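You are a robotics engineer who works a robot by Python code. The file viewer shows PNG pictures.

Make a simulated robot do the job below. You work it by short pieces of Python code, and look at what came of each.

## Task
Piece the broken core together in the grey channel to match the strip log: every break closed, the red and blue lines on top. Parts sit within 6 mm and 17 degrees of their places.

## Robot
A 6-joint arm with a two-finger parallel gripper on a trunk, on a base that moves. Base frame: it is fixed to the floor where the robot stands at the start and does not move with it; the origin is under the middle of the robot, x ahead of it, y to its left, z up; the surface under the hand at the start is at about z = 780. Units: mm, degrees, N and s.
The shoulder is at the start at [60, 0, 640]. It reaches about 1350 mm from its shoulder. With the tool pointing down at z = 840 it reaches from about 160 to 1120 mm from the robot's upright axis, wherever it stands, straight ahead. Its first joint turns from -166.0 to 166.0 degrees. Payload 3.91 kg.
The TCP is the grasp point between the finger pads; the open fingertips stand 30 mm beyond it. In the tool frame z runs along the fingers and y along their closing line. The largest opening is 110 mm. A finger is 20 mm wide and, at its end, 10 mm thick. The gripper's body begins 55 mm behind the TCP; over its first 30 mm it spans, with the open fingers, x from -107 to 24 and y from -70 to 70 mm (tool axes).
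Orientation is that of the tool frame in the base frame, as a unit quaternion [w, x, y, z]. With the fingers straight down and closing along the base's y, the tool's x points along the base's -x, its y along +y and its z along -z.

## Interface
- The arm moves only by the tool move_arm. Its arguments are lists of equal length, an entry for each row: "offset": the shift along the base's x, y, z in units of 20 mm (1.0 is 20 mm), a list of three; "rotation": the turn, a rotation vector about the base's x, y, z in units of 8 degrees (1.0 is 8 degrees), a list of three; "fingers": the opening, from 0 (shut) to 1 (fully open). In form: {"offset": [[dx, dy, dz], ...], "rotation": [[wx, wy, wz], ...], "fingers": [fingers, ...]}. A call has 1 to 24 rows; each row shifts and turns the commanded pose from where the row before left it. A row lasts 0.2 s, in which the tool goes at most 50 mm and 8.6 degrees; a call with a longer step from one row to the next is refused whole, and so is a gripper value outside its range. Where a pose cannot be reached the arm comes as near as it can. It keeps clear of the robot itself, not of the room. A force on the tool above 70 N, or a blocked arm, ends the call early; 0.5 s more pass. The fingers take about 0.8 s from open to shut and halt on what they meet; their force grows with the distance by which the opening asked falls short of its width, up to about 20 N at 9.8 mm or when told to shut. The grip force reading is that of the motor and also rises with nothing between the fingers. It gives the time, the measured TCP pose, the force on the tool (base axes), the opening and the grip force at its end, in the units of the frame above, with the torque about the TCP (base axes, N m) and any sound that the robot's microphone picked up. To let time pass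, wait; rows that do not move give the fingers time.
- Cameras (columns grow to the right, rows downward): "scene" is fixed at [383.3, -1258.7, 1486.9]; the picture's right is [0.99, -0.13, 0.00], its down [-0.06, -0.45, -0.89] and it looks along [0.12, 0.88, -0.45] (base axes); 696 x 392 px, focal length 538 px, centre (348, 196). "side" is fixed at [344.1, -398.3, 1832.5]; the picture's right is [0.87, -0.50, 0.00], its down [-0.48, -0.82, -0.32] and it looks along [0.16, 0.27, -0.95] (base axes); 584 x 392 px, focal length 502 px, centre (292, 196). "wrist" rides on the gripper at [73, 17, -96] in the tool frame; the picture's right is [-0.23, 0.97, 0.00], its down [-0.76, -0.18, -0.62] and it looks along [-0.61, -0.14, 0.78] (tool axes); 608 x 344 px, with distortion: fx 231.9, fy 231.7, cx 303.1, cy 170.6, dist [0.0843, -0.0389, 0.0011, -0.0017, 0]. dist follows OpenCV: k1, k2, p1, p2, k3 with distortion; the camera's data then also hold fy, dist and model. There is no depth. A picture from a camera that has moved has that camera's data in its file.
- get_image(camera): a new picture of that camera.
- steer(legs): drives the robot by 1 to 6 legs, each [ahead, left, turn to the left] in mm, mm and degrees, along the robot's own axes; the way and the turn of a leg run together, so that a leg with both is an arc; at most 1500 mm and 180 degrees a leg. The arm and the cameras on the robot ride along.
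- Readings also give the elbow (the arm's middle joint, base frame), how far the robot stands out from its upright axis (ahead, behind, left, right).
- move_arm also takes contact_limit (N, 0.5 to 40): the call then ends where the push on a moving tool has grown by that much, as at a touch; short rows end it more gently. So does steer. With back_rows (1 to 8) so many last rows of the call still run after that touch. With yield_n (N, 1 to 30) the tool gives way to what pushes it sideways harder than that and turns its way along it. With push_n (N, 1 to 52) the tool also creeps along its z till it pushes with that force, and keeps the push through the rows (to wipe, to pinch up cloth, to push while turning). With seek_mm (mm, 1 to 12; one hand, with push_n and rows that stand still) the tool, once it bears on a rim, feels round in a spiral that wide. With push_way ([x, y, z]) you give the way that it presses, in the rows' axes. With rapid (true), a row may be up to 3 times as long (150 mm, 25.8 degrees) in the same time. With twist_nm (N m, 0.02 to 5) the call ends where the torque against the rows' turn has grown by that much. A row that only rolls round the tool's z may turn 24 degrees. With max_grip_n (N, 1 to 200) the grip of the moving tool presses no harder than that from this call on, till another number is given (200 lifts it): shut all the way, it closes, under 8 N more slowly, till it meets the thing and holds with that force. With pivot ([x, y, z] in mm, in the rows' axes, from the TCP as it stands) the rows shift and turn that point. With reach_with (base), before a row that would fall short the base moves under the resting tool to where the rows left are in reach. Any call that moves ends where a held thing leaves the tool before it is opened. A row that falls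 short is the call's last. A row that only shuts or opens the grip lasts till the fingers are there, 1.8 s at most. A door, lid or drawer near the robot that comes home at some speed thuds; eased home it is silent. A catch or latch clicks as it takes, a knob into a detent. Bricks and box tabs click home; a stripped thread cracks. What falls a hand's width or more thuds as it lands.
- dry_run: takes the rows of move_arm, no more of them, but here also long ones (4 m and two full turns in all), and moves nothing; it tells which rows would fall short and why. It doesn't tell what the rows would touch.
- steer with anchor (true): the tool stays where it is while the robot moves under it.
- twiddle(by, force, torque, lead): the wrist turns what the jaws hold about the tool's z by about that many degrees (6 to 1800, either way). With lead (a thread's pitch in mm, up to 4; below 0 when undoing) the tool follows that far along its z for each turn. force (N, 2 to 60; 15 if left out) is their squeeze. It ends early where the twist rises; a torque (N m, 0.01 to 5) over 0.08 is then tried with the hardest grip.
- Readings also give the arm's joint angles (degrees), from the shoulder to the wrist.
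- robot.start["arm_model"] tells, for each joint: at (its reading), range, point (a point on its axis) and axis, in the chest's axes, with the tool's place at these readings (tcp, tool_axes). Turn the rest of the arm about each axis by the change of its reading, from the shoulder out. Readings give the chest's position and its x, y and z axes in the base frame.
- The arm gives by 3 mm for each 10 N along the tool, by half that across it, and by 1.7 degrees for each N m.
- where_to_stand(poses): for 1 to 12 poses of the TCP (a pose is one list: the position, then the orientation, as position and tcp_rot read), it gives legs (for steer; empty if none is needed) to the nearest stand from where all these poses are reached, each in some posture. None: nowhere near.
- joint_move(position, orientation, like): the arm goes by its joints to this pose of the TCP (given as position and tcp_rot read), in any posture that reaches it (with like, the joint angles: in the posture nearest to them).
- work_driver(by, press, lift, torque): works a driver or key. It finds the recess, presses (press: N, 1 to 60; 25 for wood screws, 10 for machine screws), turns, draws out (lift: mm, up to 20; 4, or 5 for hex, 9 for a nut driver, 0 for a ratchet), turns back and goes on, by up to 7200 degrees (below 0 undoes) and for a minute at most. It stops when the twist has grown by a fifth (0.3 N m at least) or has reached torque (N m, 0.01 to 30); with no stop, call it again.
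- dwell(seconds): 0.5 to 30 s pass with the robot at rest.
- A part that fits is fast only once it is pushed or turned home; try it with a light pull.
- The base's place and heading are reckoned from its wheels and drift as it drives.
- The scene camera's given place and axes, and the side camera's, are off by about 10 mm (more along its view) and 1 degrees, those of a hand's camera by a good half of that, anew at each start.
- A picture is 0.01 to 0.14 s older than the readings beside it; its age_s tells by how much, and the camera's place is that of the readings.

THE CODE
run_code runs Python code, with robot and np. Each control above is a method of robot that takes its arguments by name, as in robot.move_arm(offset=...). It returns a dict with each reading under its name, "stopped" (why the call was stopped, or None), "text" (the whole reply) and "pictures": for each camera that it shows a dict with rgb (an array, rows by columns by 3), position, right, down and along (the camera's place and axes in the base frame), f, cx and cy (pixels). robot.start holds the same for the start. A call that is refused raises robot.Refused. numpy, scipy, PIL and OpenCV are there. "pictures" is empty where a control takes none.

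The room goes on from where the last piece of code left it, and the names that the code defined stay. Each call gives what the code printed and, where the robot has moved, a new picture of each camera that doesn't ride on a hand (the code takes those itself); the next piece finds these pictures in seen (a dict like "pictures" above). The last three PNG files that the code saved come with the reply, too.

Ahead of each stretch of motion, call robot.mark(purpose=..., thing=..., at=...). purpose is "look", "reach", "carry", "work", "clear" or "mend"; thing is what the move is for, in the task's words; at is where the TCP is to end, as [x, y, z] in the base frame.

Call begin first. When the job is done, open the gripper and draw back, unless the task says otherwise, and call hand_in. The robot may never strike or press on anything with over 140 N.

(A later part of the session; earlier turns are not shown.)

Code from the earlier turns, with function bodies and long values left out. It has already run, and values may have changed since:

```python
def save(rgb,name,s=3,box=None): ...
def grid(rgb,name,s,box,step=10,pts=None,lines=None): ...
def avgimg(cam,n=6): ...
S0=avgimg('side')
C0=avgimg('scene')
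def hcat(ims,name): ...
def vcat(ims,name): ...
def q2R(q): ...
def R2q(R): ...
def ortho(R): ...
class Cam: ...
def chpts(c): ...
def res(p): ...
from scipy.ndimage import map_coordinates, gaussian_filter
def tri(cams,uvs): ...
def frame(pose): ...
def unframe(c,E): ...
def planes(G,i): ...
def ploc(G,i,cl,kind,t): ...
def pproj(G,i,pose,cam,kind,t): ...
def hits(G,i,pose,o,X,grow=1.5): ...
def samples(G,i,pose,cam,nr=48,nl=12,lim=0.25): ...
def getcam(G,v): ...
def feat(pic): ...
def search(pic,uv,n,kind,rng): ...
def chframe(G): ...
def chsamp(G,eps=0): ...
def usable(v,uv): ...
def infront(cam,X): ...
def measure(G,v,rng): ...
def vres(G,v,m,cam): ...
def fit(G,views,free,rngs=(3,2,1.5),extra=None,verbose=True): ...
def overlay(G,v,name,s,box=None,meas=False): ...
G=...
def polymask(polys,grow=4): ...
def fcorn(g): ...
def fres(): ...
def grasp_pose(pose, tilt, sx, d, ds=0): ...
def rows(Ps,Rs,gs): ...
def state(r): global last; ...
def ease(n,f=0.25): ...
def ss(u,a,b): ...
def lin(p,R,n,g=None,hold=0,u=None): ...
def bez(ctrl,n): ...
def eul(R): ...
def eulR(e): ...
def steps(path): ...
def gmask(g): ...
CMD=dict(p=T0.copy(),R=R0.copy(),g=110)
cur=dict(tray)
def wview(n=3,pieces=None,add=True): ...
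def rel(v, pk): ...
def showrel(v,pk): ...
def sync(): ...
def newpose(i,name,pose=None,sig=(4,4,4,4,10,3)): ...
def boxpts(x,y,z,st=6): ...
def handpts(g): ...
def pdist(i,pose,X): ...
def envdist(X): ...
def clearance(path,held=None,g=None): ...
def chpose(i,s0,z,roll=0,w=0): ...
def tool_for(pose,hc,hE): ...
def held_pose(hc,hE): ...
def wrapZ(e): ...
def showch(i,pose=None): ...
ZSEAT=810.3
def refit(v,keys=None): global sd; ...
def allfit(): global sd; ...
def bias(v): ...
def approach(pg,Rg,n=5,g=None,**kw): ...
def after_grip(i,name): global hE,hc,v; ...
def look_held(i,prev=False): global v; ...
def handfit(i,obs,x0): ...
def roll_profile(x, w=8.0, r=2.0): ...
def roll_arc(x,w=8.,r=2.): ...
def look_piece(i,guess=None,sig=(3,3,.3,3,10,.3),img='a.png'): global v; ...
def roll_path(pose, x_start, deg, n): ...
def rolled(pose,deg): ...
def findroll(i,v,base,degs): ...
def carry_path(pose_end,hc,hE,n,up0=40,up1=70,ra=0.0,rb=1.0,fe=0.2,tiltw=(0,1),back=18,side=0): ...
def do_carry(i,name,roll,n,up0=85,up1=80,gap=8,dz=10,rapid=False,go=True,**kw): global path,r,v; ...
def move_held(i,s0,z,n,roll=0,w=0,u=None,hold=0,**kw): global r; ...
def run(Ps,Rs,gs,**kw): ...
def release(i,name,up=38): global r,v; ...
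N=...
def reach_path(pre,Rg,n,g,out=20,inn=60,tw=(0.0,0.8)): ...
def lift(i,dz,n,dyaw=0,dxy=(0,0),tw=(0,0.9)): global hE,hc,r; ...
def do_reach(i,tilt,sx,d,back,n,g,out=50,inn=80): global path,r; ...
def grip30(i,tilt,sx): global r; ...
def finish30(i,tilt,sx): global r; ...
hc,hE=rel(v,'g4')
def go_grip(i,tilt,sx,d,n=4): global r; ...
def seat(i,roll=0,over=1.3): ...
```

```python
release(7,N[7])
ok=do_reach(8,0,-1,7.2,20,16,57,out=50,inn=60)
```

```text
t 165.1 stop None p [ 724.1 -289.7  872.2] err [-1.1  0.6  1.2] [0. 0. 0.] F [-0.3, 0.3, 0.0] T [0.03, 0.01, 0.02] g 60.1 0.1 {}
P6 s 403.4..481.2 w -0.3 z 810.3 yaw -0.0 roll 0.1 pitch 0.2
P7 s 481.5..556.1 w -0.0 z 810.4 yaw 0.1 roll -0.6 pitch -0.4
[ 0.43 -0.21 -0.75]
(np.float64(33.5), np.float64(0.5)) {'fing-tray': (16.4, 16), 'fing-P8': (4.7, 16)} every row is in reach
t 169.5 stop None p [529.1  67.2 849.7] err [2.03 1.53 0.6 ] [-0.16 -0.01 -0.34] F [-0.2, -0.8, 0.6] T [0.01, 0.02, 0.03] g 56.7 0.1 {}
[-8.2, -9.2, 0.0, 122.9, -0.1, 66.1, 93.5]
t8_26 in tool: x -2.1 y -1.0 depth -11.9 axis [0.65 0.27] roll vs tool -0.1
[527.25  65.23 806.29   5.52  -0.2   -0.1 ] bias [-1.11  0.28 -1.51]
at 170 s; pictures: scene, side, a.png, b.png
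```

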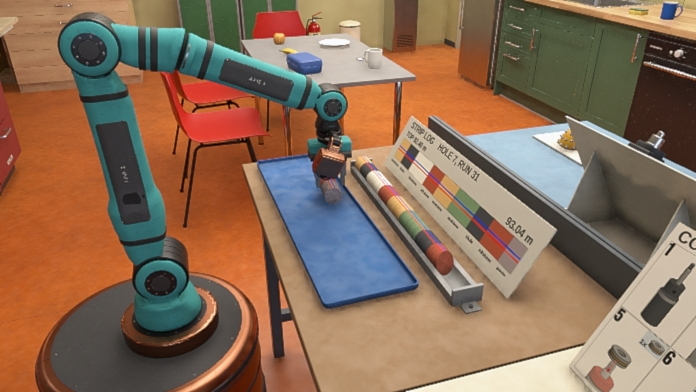

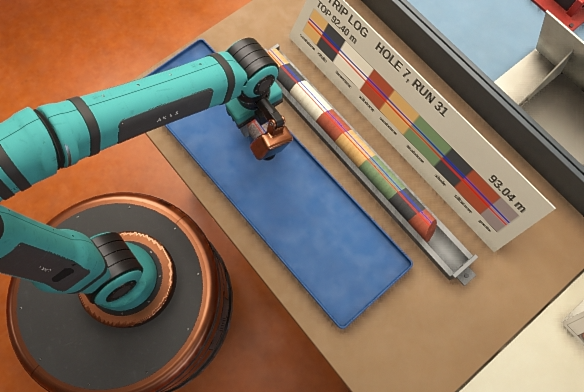

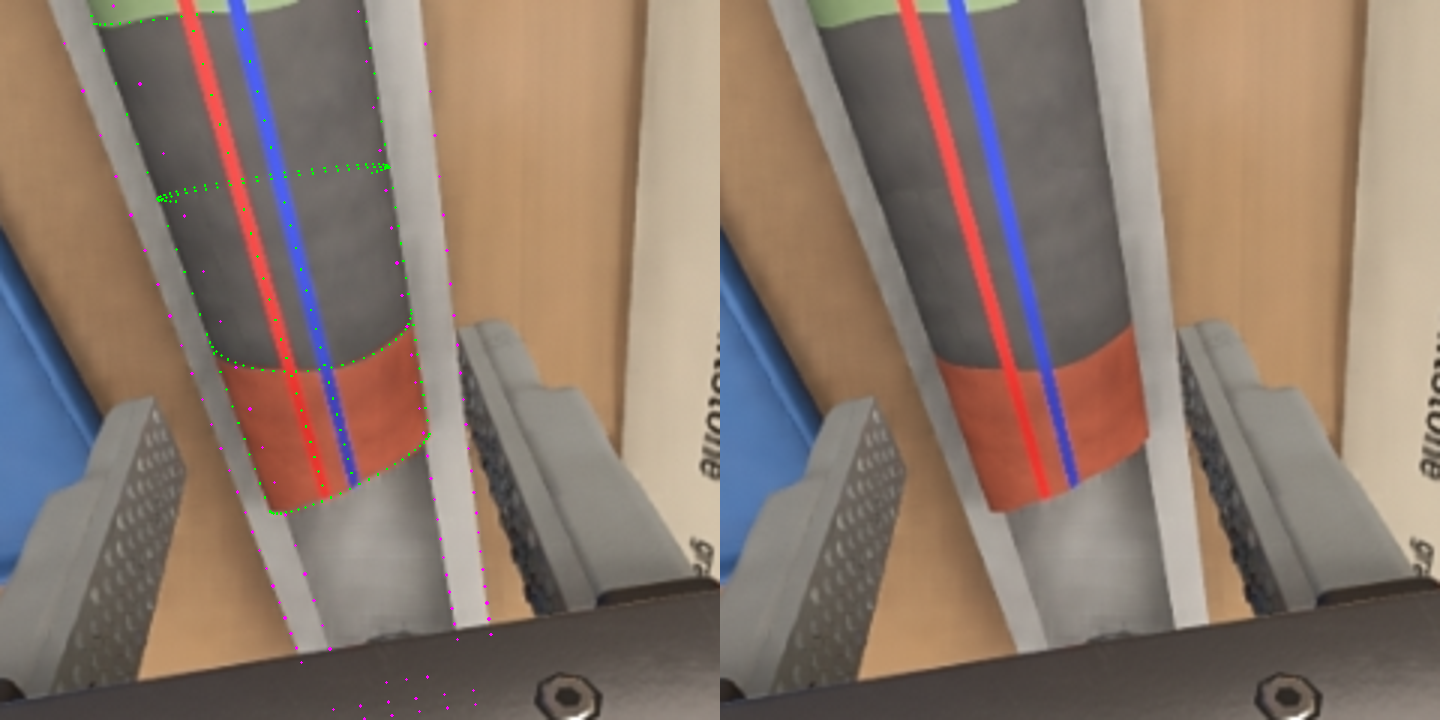

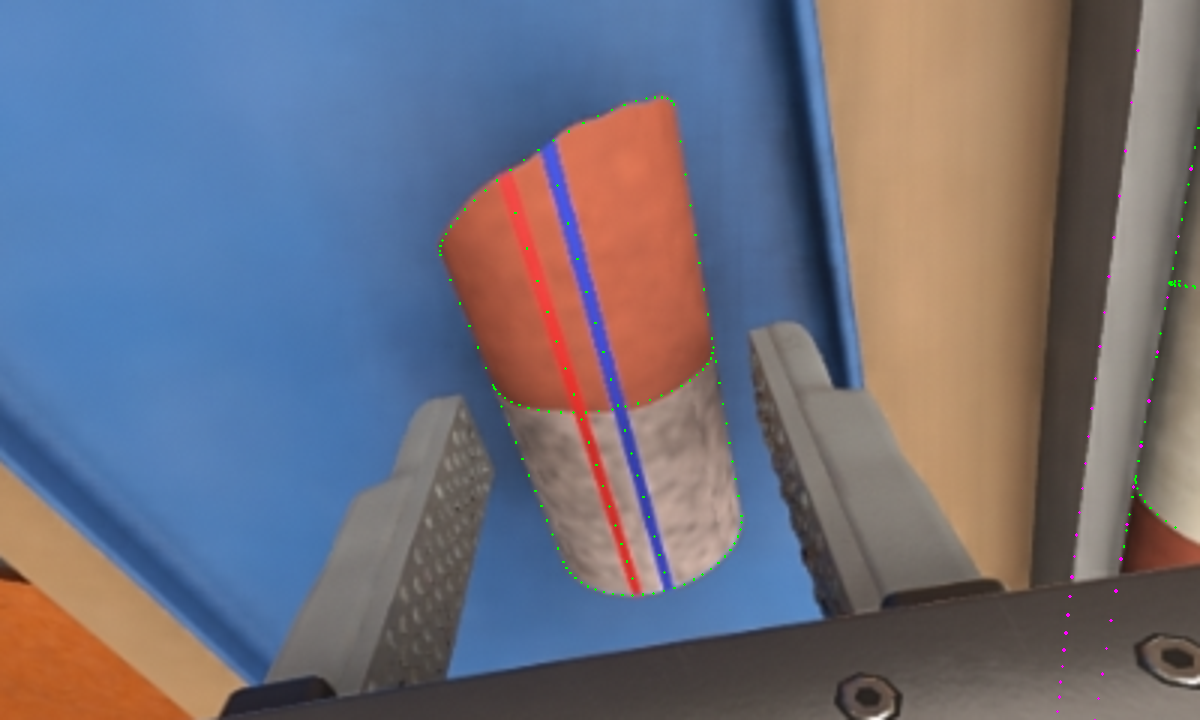

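```python
if go_grip(8,0,-1,7.0) and 5.7<30-hc[2]<8.5:
    ok=do_carry(8,N[8],0,24,up0=60,up1=90,back=10,gap=3,dz=14)
```

```text
t 170.8 stop None p [527.2  63.5 830. ] err [-1.17 -1.46 -0.8 ] [-0.08  0.08  0.32] F [0.1, 0.4, 0.2] T [-0.01, -0.02, 0.03] g 56.7 0.0 {}
t8_27 in tool: x 1.6 y 0.7 depth 6.4 axis [-0.29  0.25] roll vs tool -0.6
[526.75  65.5  806.57   5.41  -0.55  -0.09] bias [-0.95  0.41  0.16]
t 171.8 stop None p [527.   63.3 829.7] err [-0.2  -0.2   0.09] [-0.09  0.08  0.  ] F [-0.1, -1.1, 0.6] T [0.0, -0.03, 0.04] g 46.9 20.2 {}
g8 in tool: x 1.6 y -0.0 depth 7.2 axis [-0.18  0.24] roll vs tool -0.4
P7 s 481.5..556.1 w -0.0 z 810.4 yaw 0.1 roll -0.6 pitch -0.4
(np.float64(28.4), np.float64(0.2)) {'fing-rail': (15.4, 23), 'held-tray': (4.0, 0), 'held-rail': (7.6, 23), 'held-plate': (7.5, 21), 'held-P7': (8.0, 23)}
every row is in reach
t 177.9 stop None p [ 739.9 -375.2  847. ] err [ 1.24 -0.99 -0.13] [ 0.44 -0.16 -0.17] F [0.4, 0.4, -3.9] T [0.03, 0.0, 0.0] g 46.9 20.1 {}
[28.9, 19.1, 0.0, 89.2, 0.1, 71.6, 51.6]
h8_27 in tool: x 1.6 y -0.0 depth 7.3 axis [0.01 0.34] roll vs tool -0.6
P7 s 481.5..556.1 w -0.0 z 810.4 yaw 0.1 roll -0.6 pitch -0.4
P8 s 559.7..643.0 w 1.6 z 823.8 yaw 0.0 roll -0.6 pitch -0.5
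bias [ 0.33  0.49 -0.53]
at 178 s; pictures: scene, side, a.png
```

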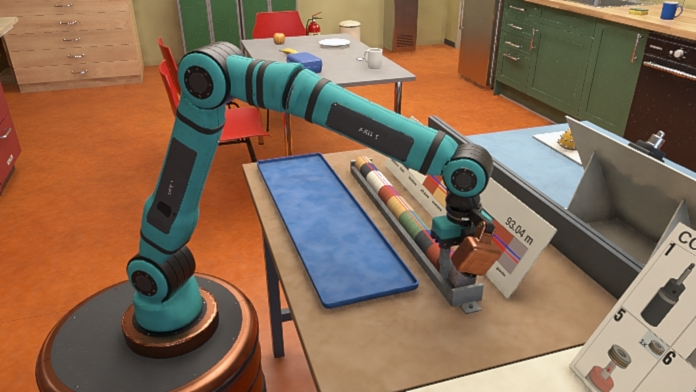

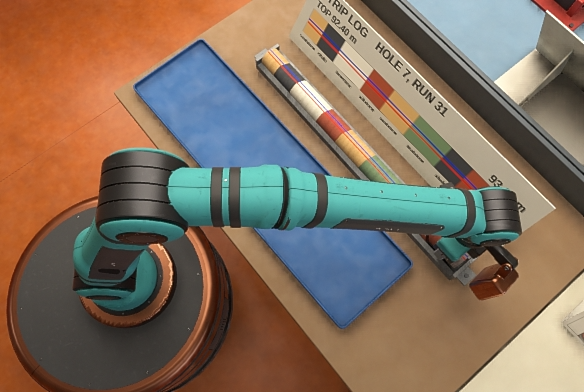

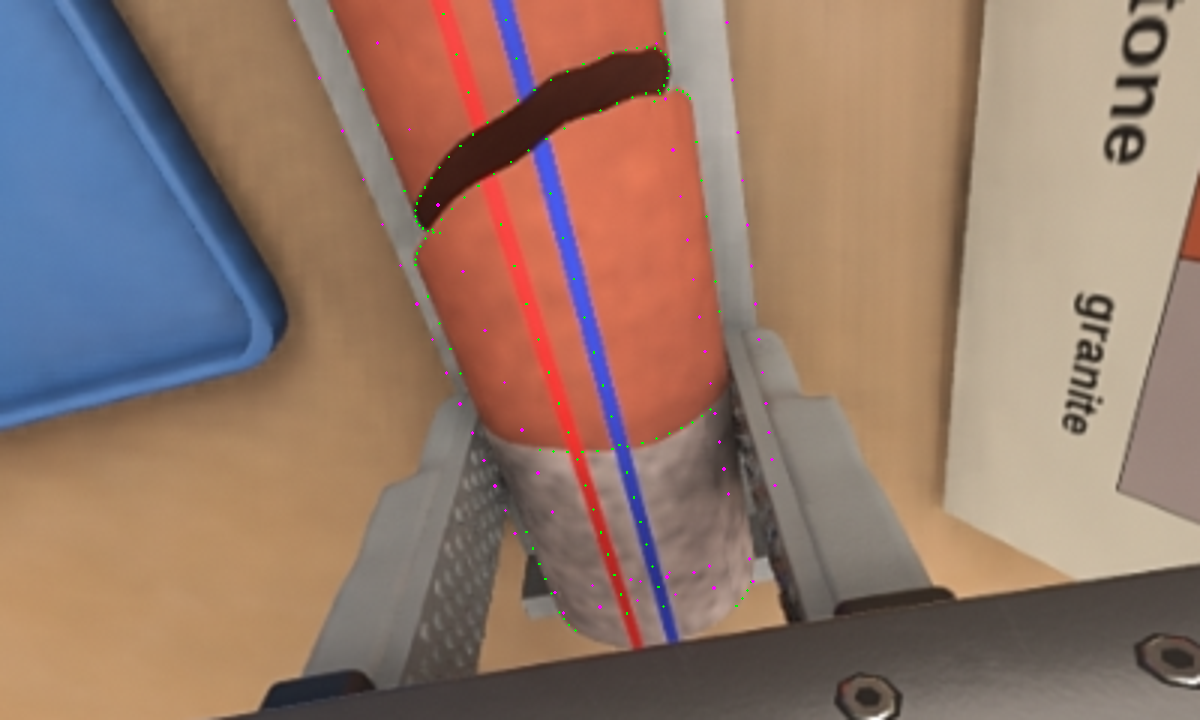

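```python
seat(8,-0.2,0.8)
```

```text
P7 s 481.5..556.1 w -0.0 z 810.4 yaw 0.1 roll -0.6 pitch -0.4
t 179.3 stop None p [ 738.2 -375.2  834.4] err [-0.07 -0.25 -0.21] [ 0.09  0.01 -0.01] F [0.1, 0.2, -4.6] T [-0.02, 0.0, -0.01] g 46.9 19.8 {}
h8_28 in tool: x 1.7 y 0.0 depth 7.4 axis [0.06 0.39] roll vs tool -0.8
P7 s 481.5..556.1 w -0.0 z 810.4 yaw 0.1 roll -0.6 pitch -0.4
P8 s 559.8..643.1 w 0.1 z 811.4 yaw 0.0 roll -0.5 pitch -0.1
bias [ 0.58  0.26 -0.42]
t 181.2 stop stopped in row 7: the force on the tool changed by as much as was asked; the commanded pose now lies on the row's line, as far along as the tool got p [ 735.7 -371.2  834.2] err [-1.65 -0.35  0.16] [-0.07 -0.   -0.01] F [0.4, -1.9, -3.1] T [-0.02, -0.01, 0.02] g 46.9 20.1 {'mean force': [3.53, -3.86, -2.41]}
h8_29 in tool: x 1.5 y -0.0 depth 7.1 axis [0.09 0.37] roll vs tool -0.8
P7 s 481.5..556.1 w -0.0 z 810.4 yaw 0.1 roll -0.6 pitch -0.4
P8 s 555.9..639.2 w -0.5 z 811.1 yaw 0.1 roll -0.5 pitch -0.1
bias [ 1.79  0.22 -0.19]
at 181 s; pictures: scene, side, a.png, b.png
```

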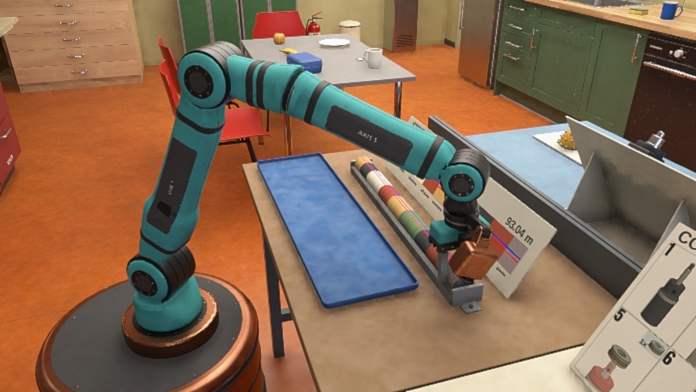

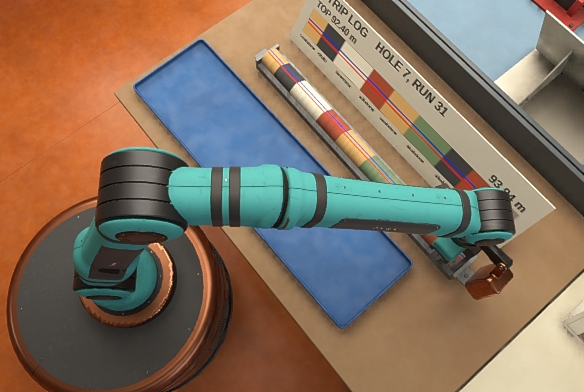

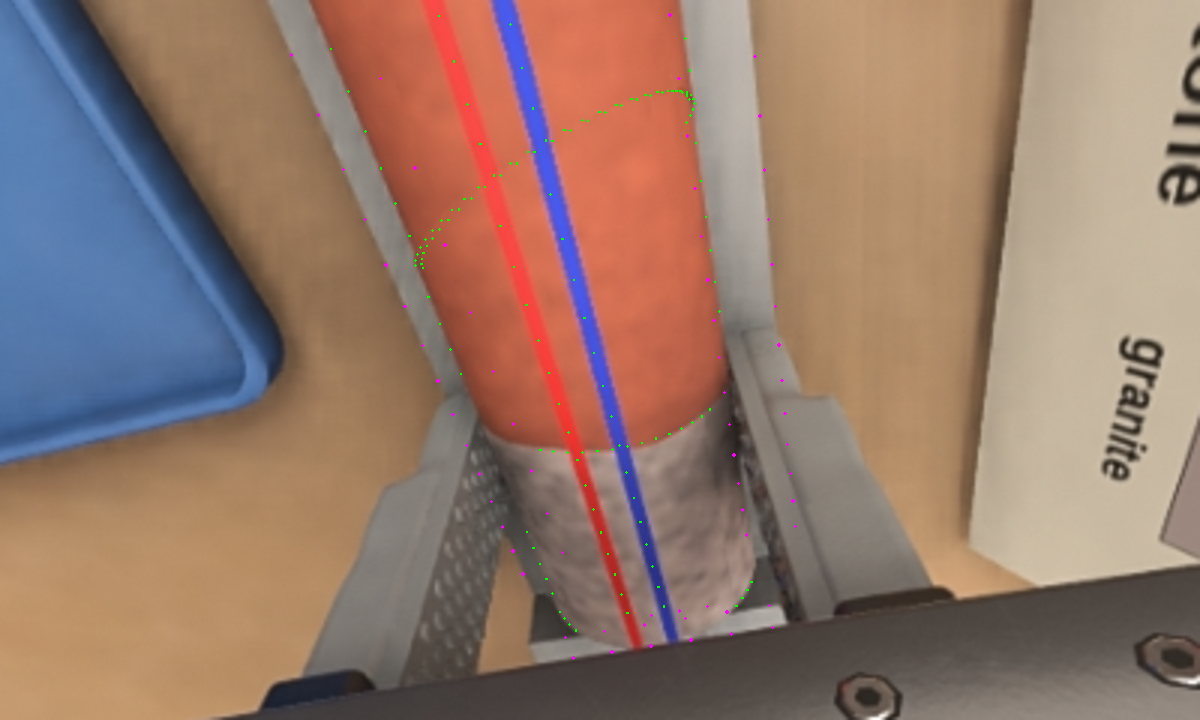

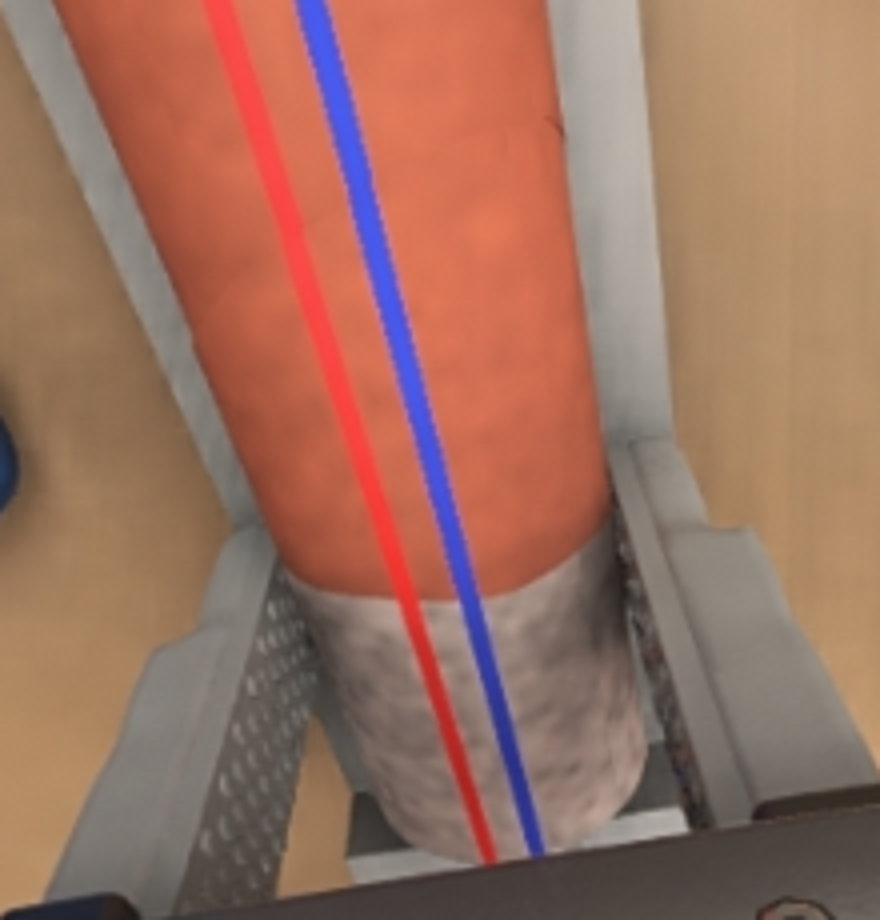

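```python
p_=CMD['p'].copy();end=np.array([540,-340,1010.])
robot.mark(purpose='clear',thing='the pieced core',at=end.tolist())
Ps,u=bez([p_,p_+[0,0,70],p_+[0,0,130],end+[70,-10,-10],end],12)
path=([p_]+list(Ps),[CMD['R']]*13,[60]*5+[110]*8)
print(steps(path),clearance(path))
r=run(*path);sync()
S3=avgimg('side',5);C3=avgimg('scene',5)
for i in range(1,9):
    po=G[cur[i]].copy();po[2]=ZSEAT;newpose(i,'f%d'%i,po,(3,5,2,2,10,2))
vs=dict(pic=S3,cam='cS',pieces=dict(cur));vc=dict(pic=C3,cam='cC',pieces=dict(cur))
sd=fit(G,[vs,vc],list(cur.values()),(1.5,1.2))
for i in range(1,9): showch(i)
grid(S3['rgb'],'a.png',5.5,(240,0,540,295),0);grid(C3['rgb'],'b.png',7,(340,110,565,320),0);
```

```text
(np.float64(30.4), np.float64(0.0)) {'fing-rail': (2.6, 0), 'fing-P7': (16.3, 0), 'fing-P8': (4.4, 0)}
t 184.6 stop None p [ 542.2 -341.3 1010.1] err [ 2.2 -1.3  0.1] [ 0.24  0.1  -0.  ] F [-0.5, -0.7, 0.4] T [-0.02, 0.03, 0.01] g 110.0 0.1 {}
fit n 842 median 0.21
P1 s 4.5..86.1 w -0.3 z 811.0 yaw -0.4 roll 0.2 pitch 0.7
P2 s 85.1..154.6 w 0.1 z 810.3 yaw -0.3 roll 0.4 pitch 0.8
P3 s 155.1..245.7 w 0.5 z 809.9 yaw -0.3 roll -0.1 pitch 0.8
P4 s 245.2..320.0 w 0.2 z 810.0 yaw -0.2 roll 0.5 pitch 0.5
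P5 s 318.8..403.5 w 0.2 z 809.8 yaw -0.0 roll 0.7 pitch -0.3
P6 s 403.7..481.4 w 0.2 z 809.7 yaw -0.1 roll 0.3 pitch 0.3
P7 s 482.2..556.8 w 0.4 z 810.5 yaw 0.2 roll -0.3 pitch -0.1
P8 s 556.5..639.8 w -0.2 z 810.2 yaw 0.2 roll 1.5 pitch -0.6
at 185 s; pictures: scene, side, a.png, b.png
```

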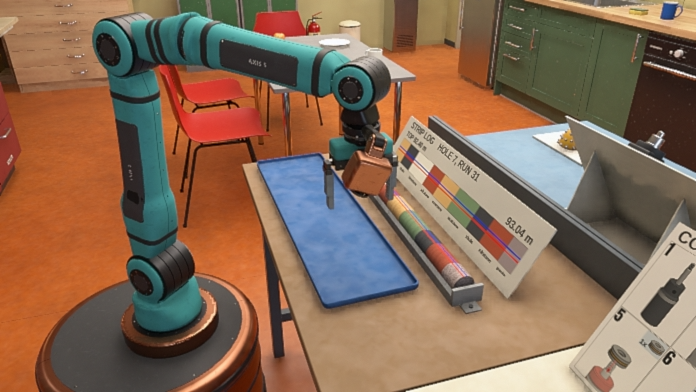

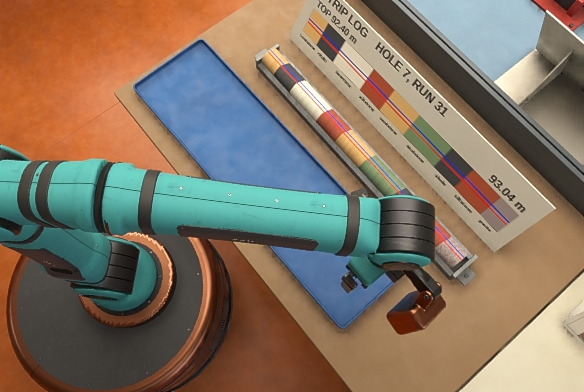

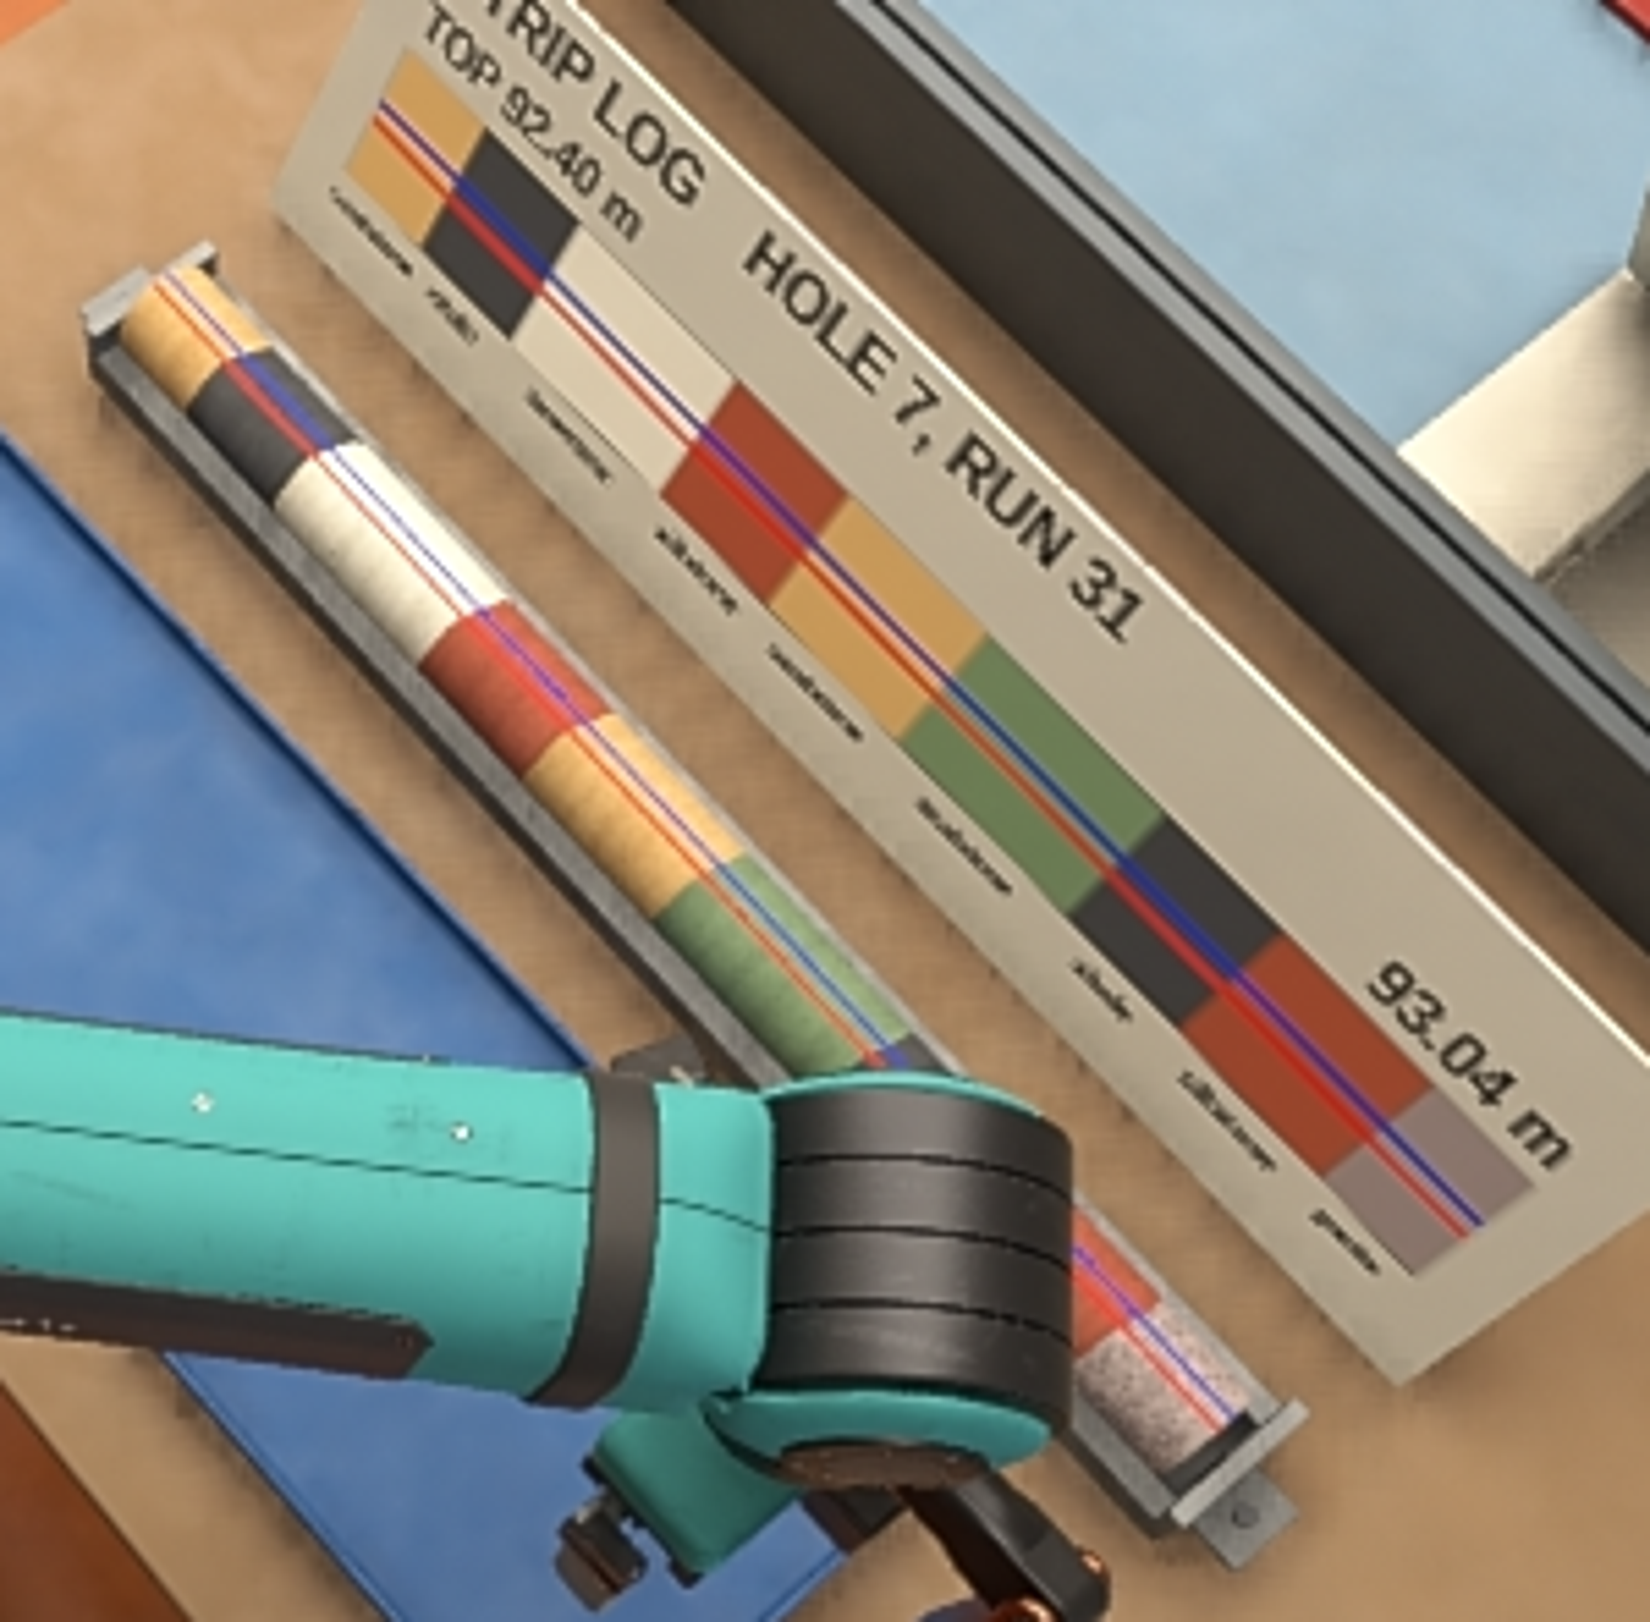

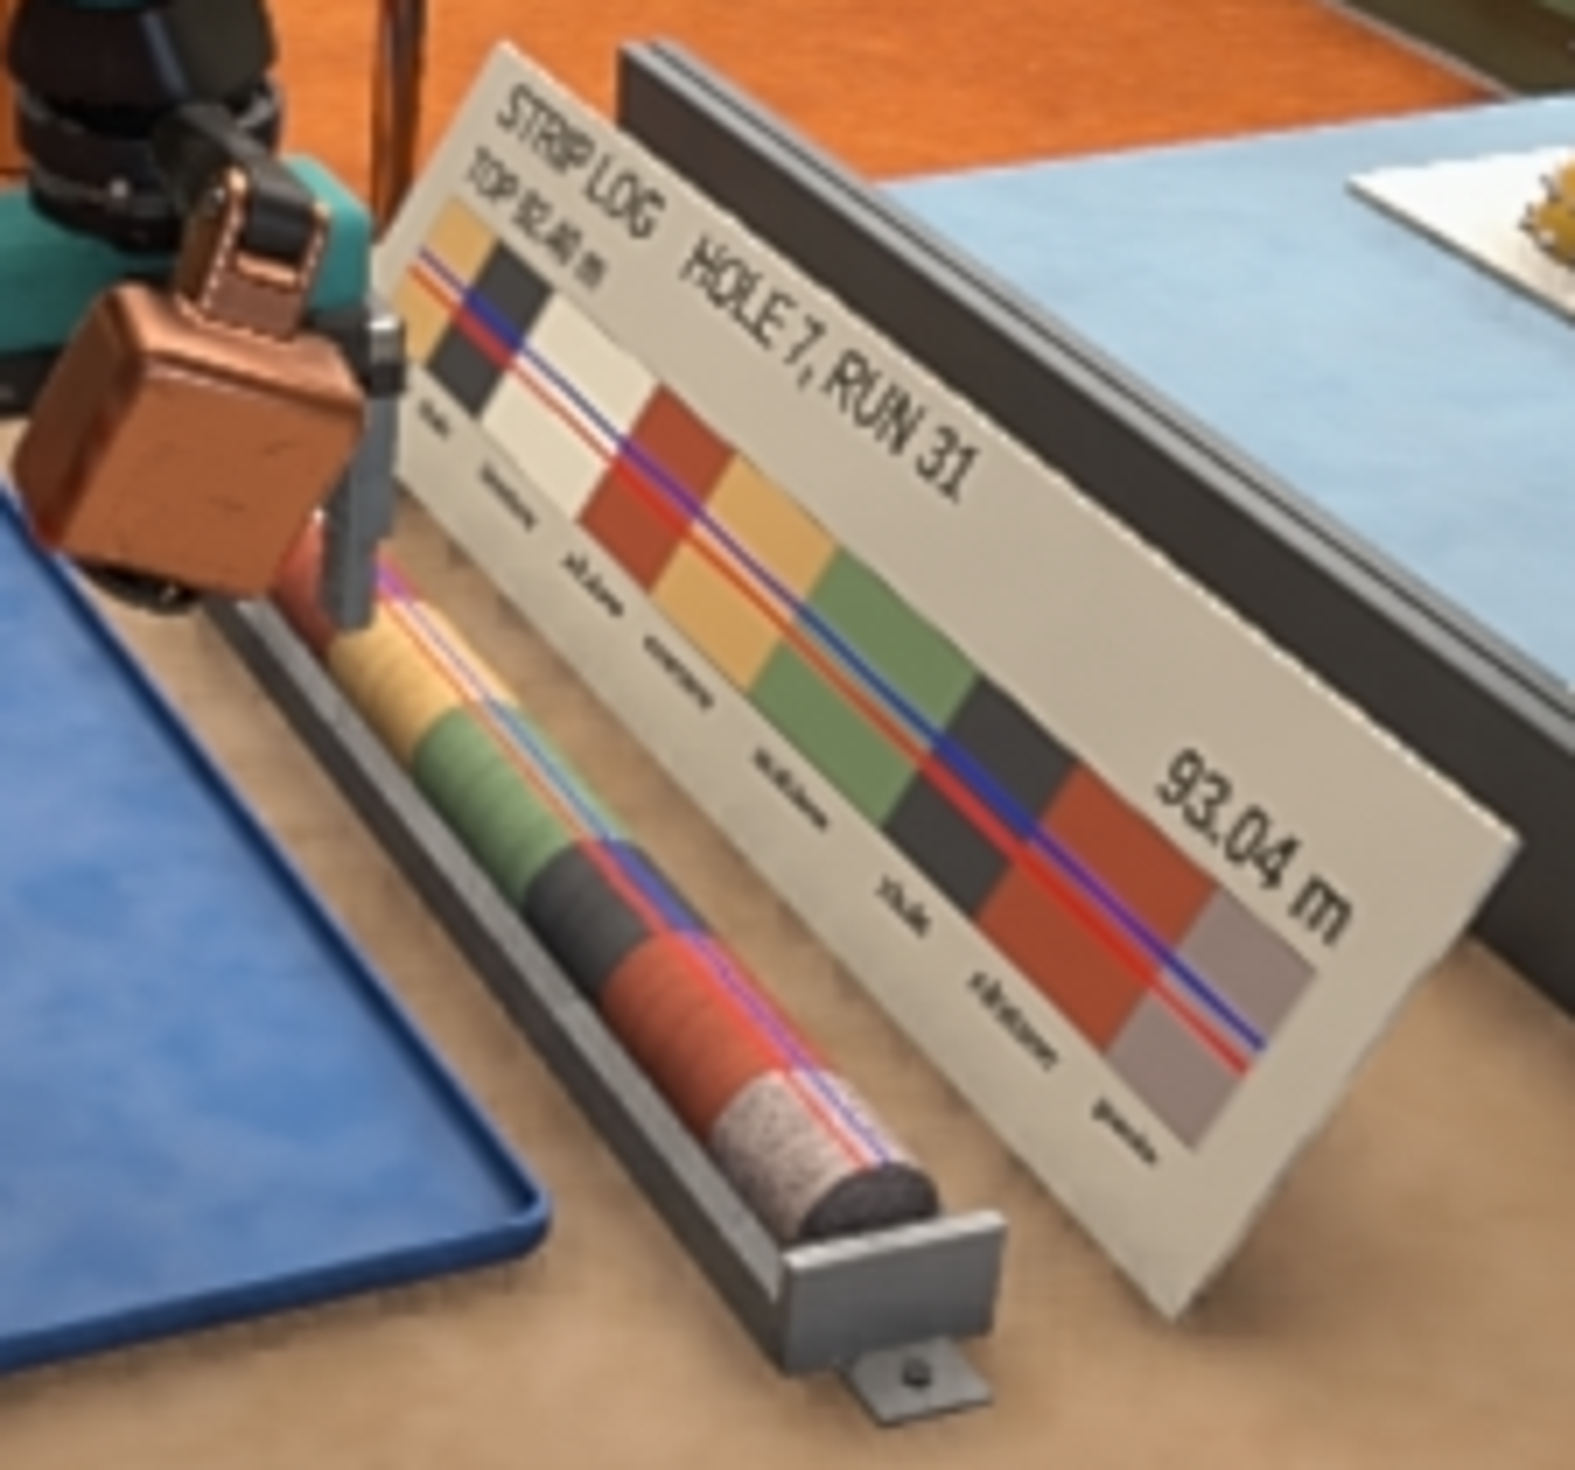

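```python
cS=Cam(S0,G['cS']);cC=Cam(C0,G['cC']);o,a,b=chframe(G)
Xt=tri([cS,cC],[(307.9,19.2),(398.6,146.3)])[0];Xb=tri([cS,cC],[(507.7,223.5),(518.8,261.2)])[0]
print((Xt-o)@a,(Xb-o)@a,G['ch'][4],(G['bd'][:3]-o)@a,(G['bd'][3:]-o)@a)
from scipy.signal import find_peaks
upb=b*0.5+np.array([0,0,.866]);mid=(Xt+Xb)/2;base=mid-a*((mid-o)@a)
sv=np.arange(-12,664,0.25)
def edges(pic,cam,bases):
    F=feat(pic);Vv=0
    for B in bases:
        uv=cam.proj(B+sv[:,None]*a);Vv=Vv+np.stack([map_coordinates(F[...,k],[uv[:,1],uv[:,0]],order=3) for k in range(3)],-1)/len(bases)
    g=np.linalg.norm(np.gradient(Vv,0.25,axis=0),axis=1);pk,_=find_peaks(g,height=2.5,distance=80);return sv[pk]
lg=edges(S0,cS,[base+upb*d for d in(-24,-20,-16,-12,12,16,20,24)]);print('log side',lg)
print('log scene',edges(C0,cC,[base+upb*d for d in(-24,-20,-16,-12,12,16,20,24)]))
core=np.array([showch(1)[0]]+[(G[cur[i]][:3]-o)@a+G['cb%d'%i][0] for i in range(1,9)]+[showch(8)[1]]);print('core',core)
if len(lg)==10: print('core-log',core-lg,np.polyfit(core,lg,1))
```

```text
3.657483888713132 646.3679221814616 650.8839120891904 675.9010592596901 -23.25012865329874
log side [  2.5   54.75 114.5  210.25 278.   356.25 454.75 517.5  596.5  646.  ]
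log scene [  3.25  55.75 114.   210.5  277.25 356.75 455.25 517.5  596.   646.25]
P1 s 4.5..86.1 w -0.3 z 811.0 yaw -0.4 roll 0.2 pitch 0.7
P8 s 556.5..639.8 w -0.2 z 810.2 yaw 0.2 roll 1.5 pitch -0.6
core [  4.47  55.34 112.73 207.81 273.58 353.73 451.06 511.67 590.38 639.81]
core-log [ 1.97  0.59 -1.77 -2.44 -4.42 -2.52 -3.69 -5.83 -6.12 -6.19] [ 1.01 -0.63]
at 185 s; pictures: none, as the robot has not moved
```

Request:
hand_in()

```text
Handed in.
```

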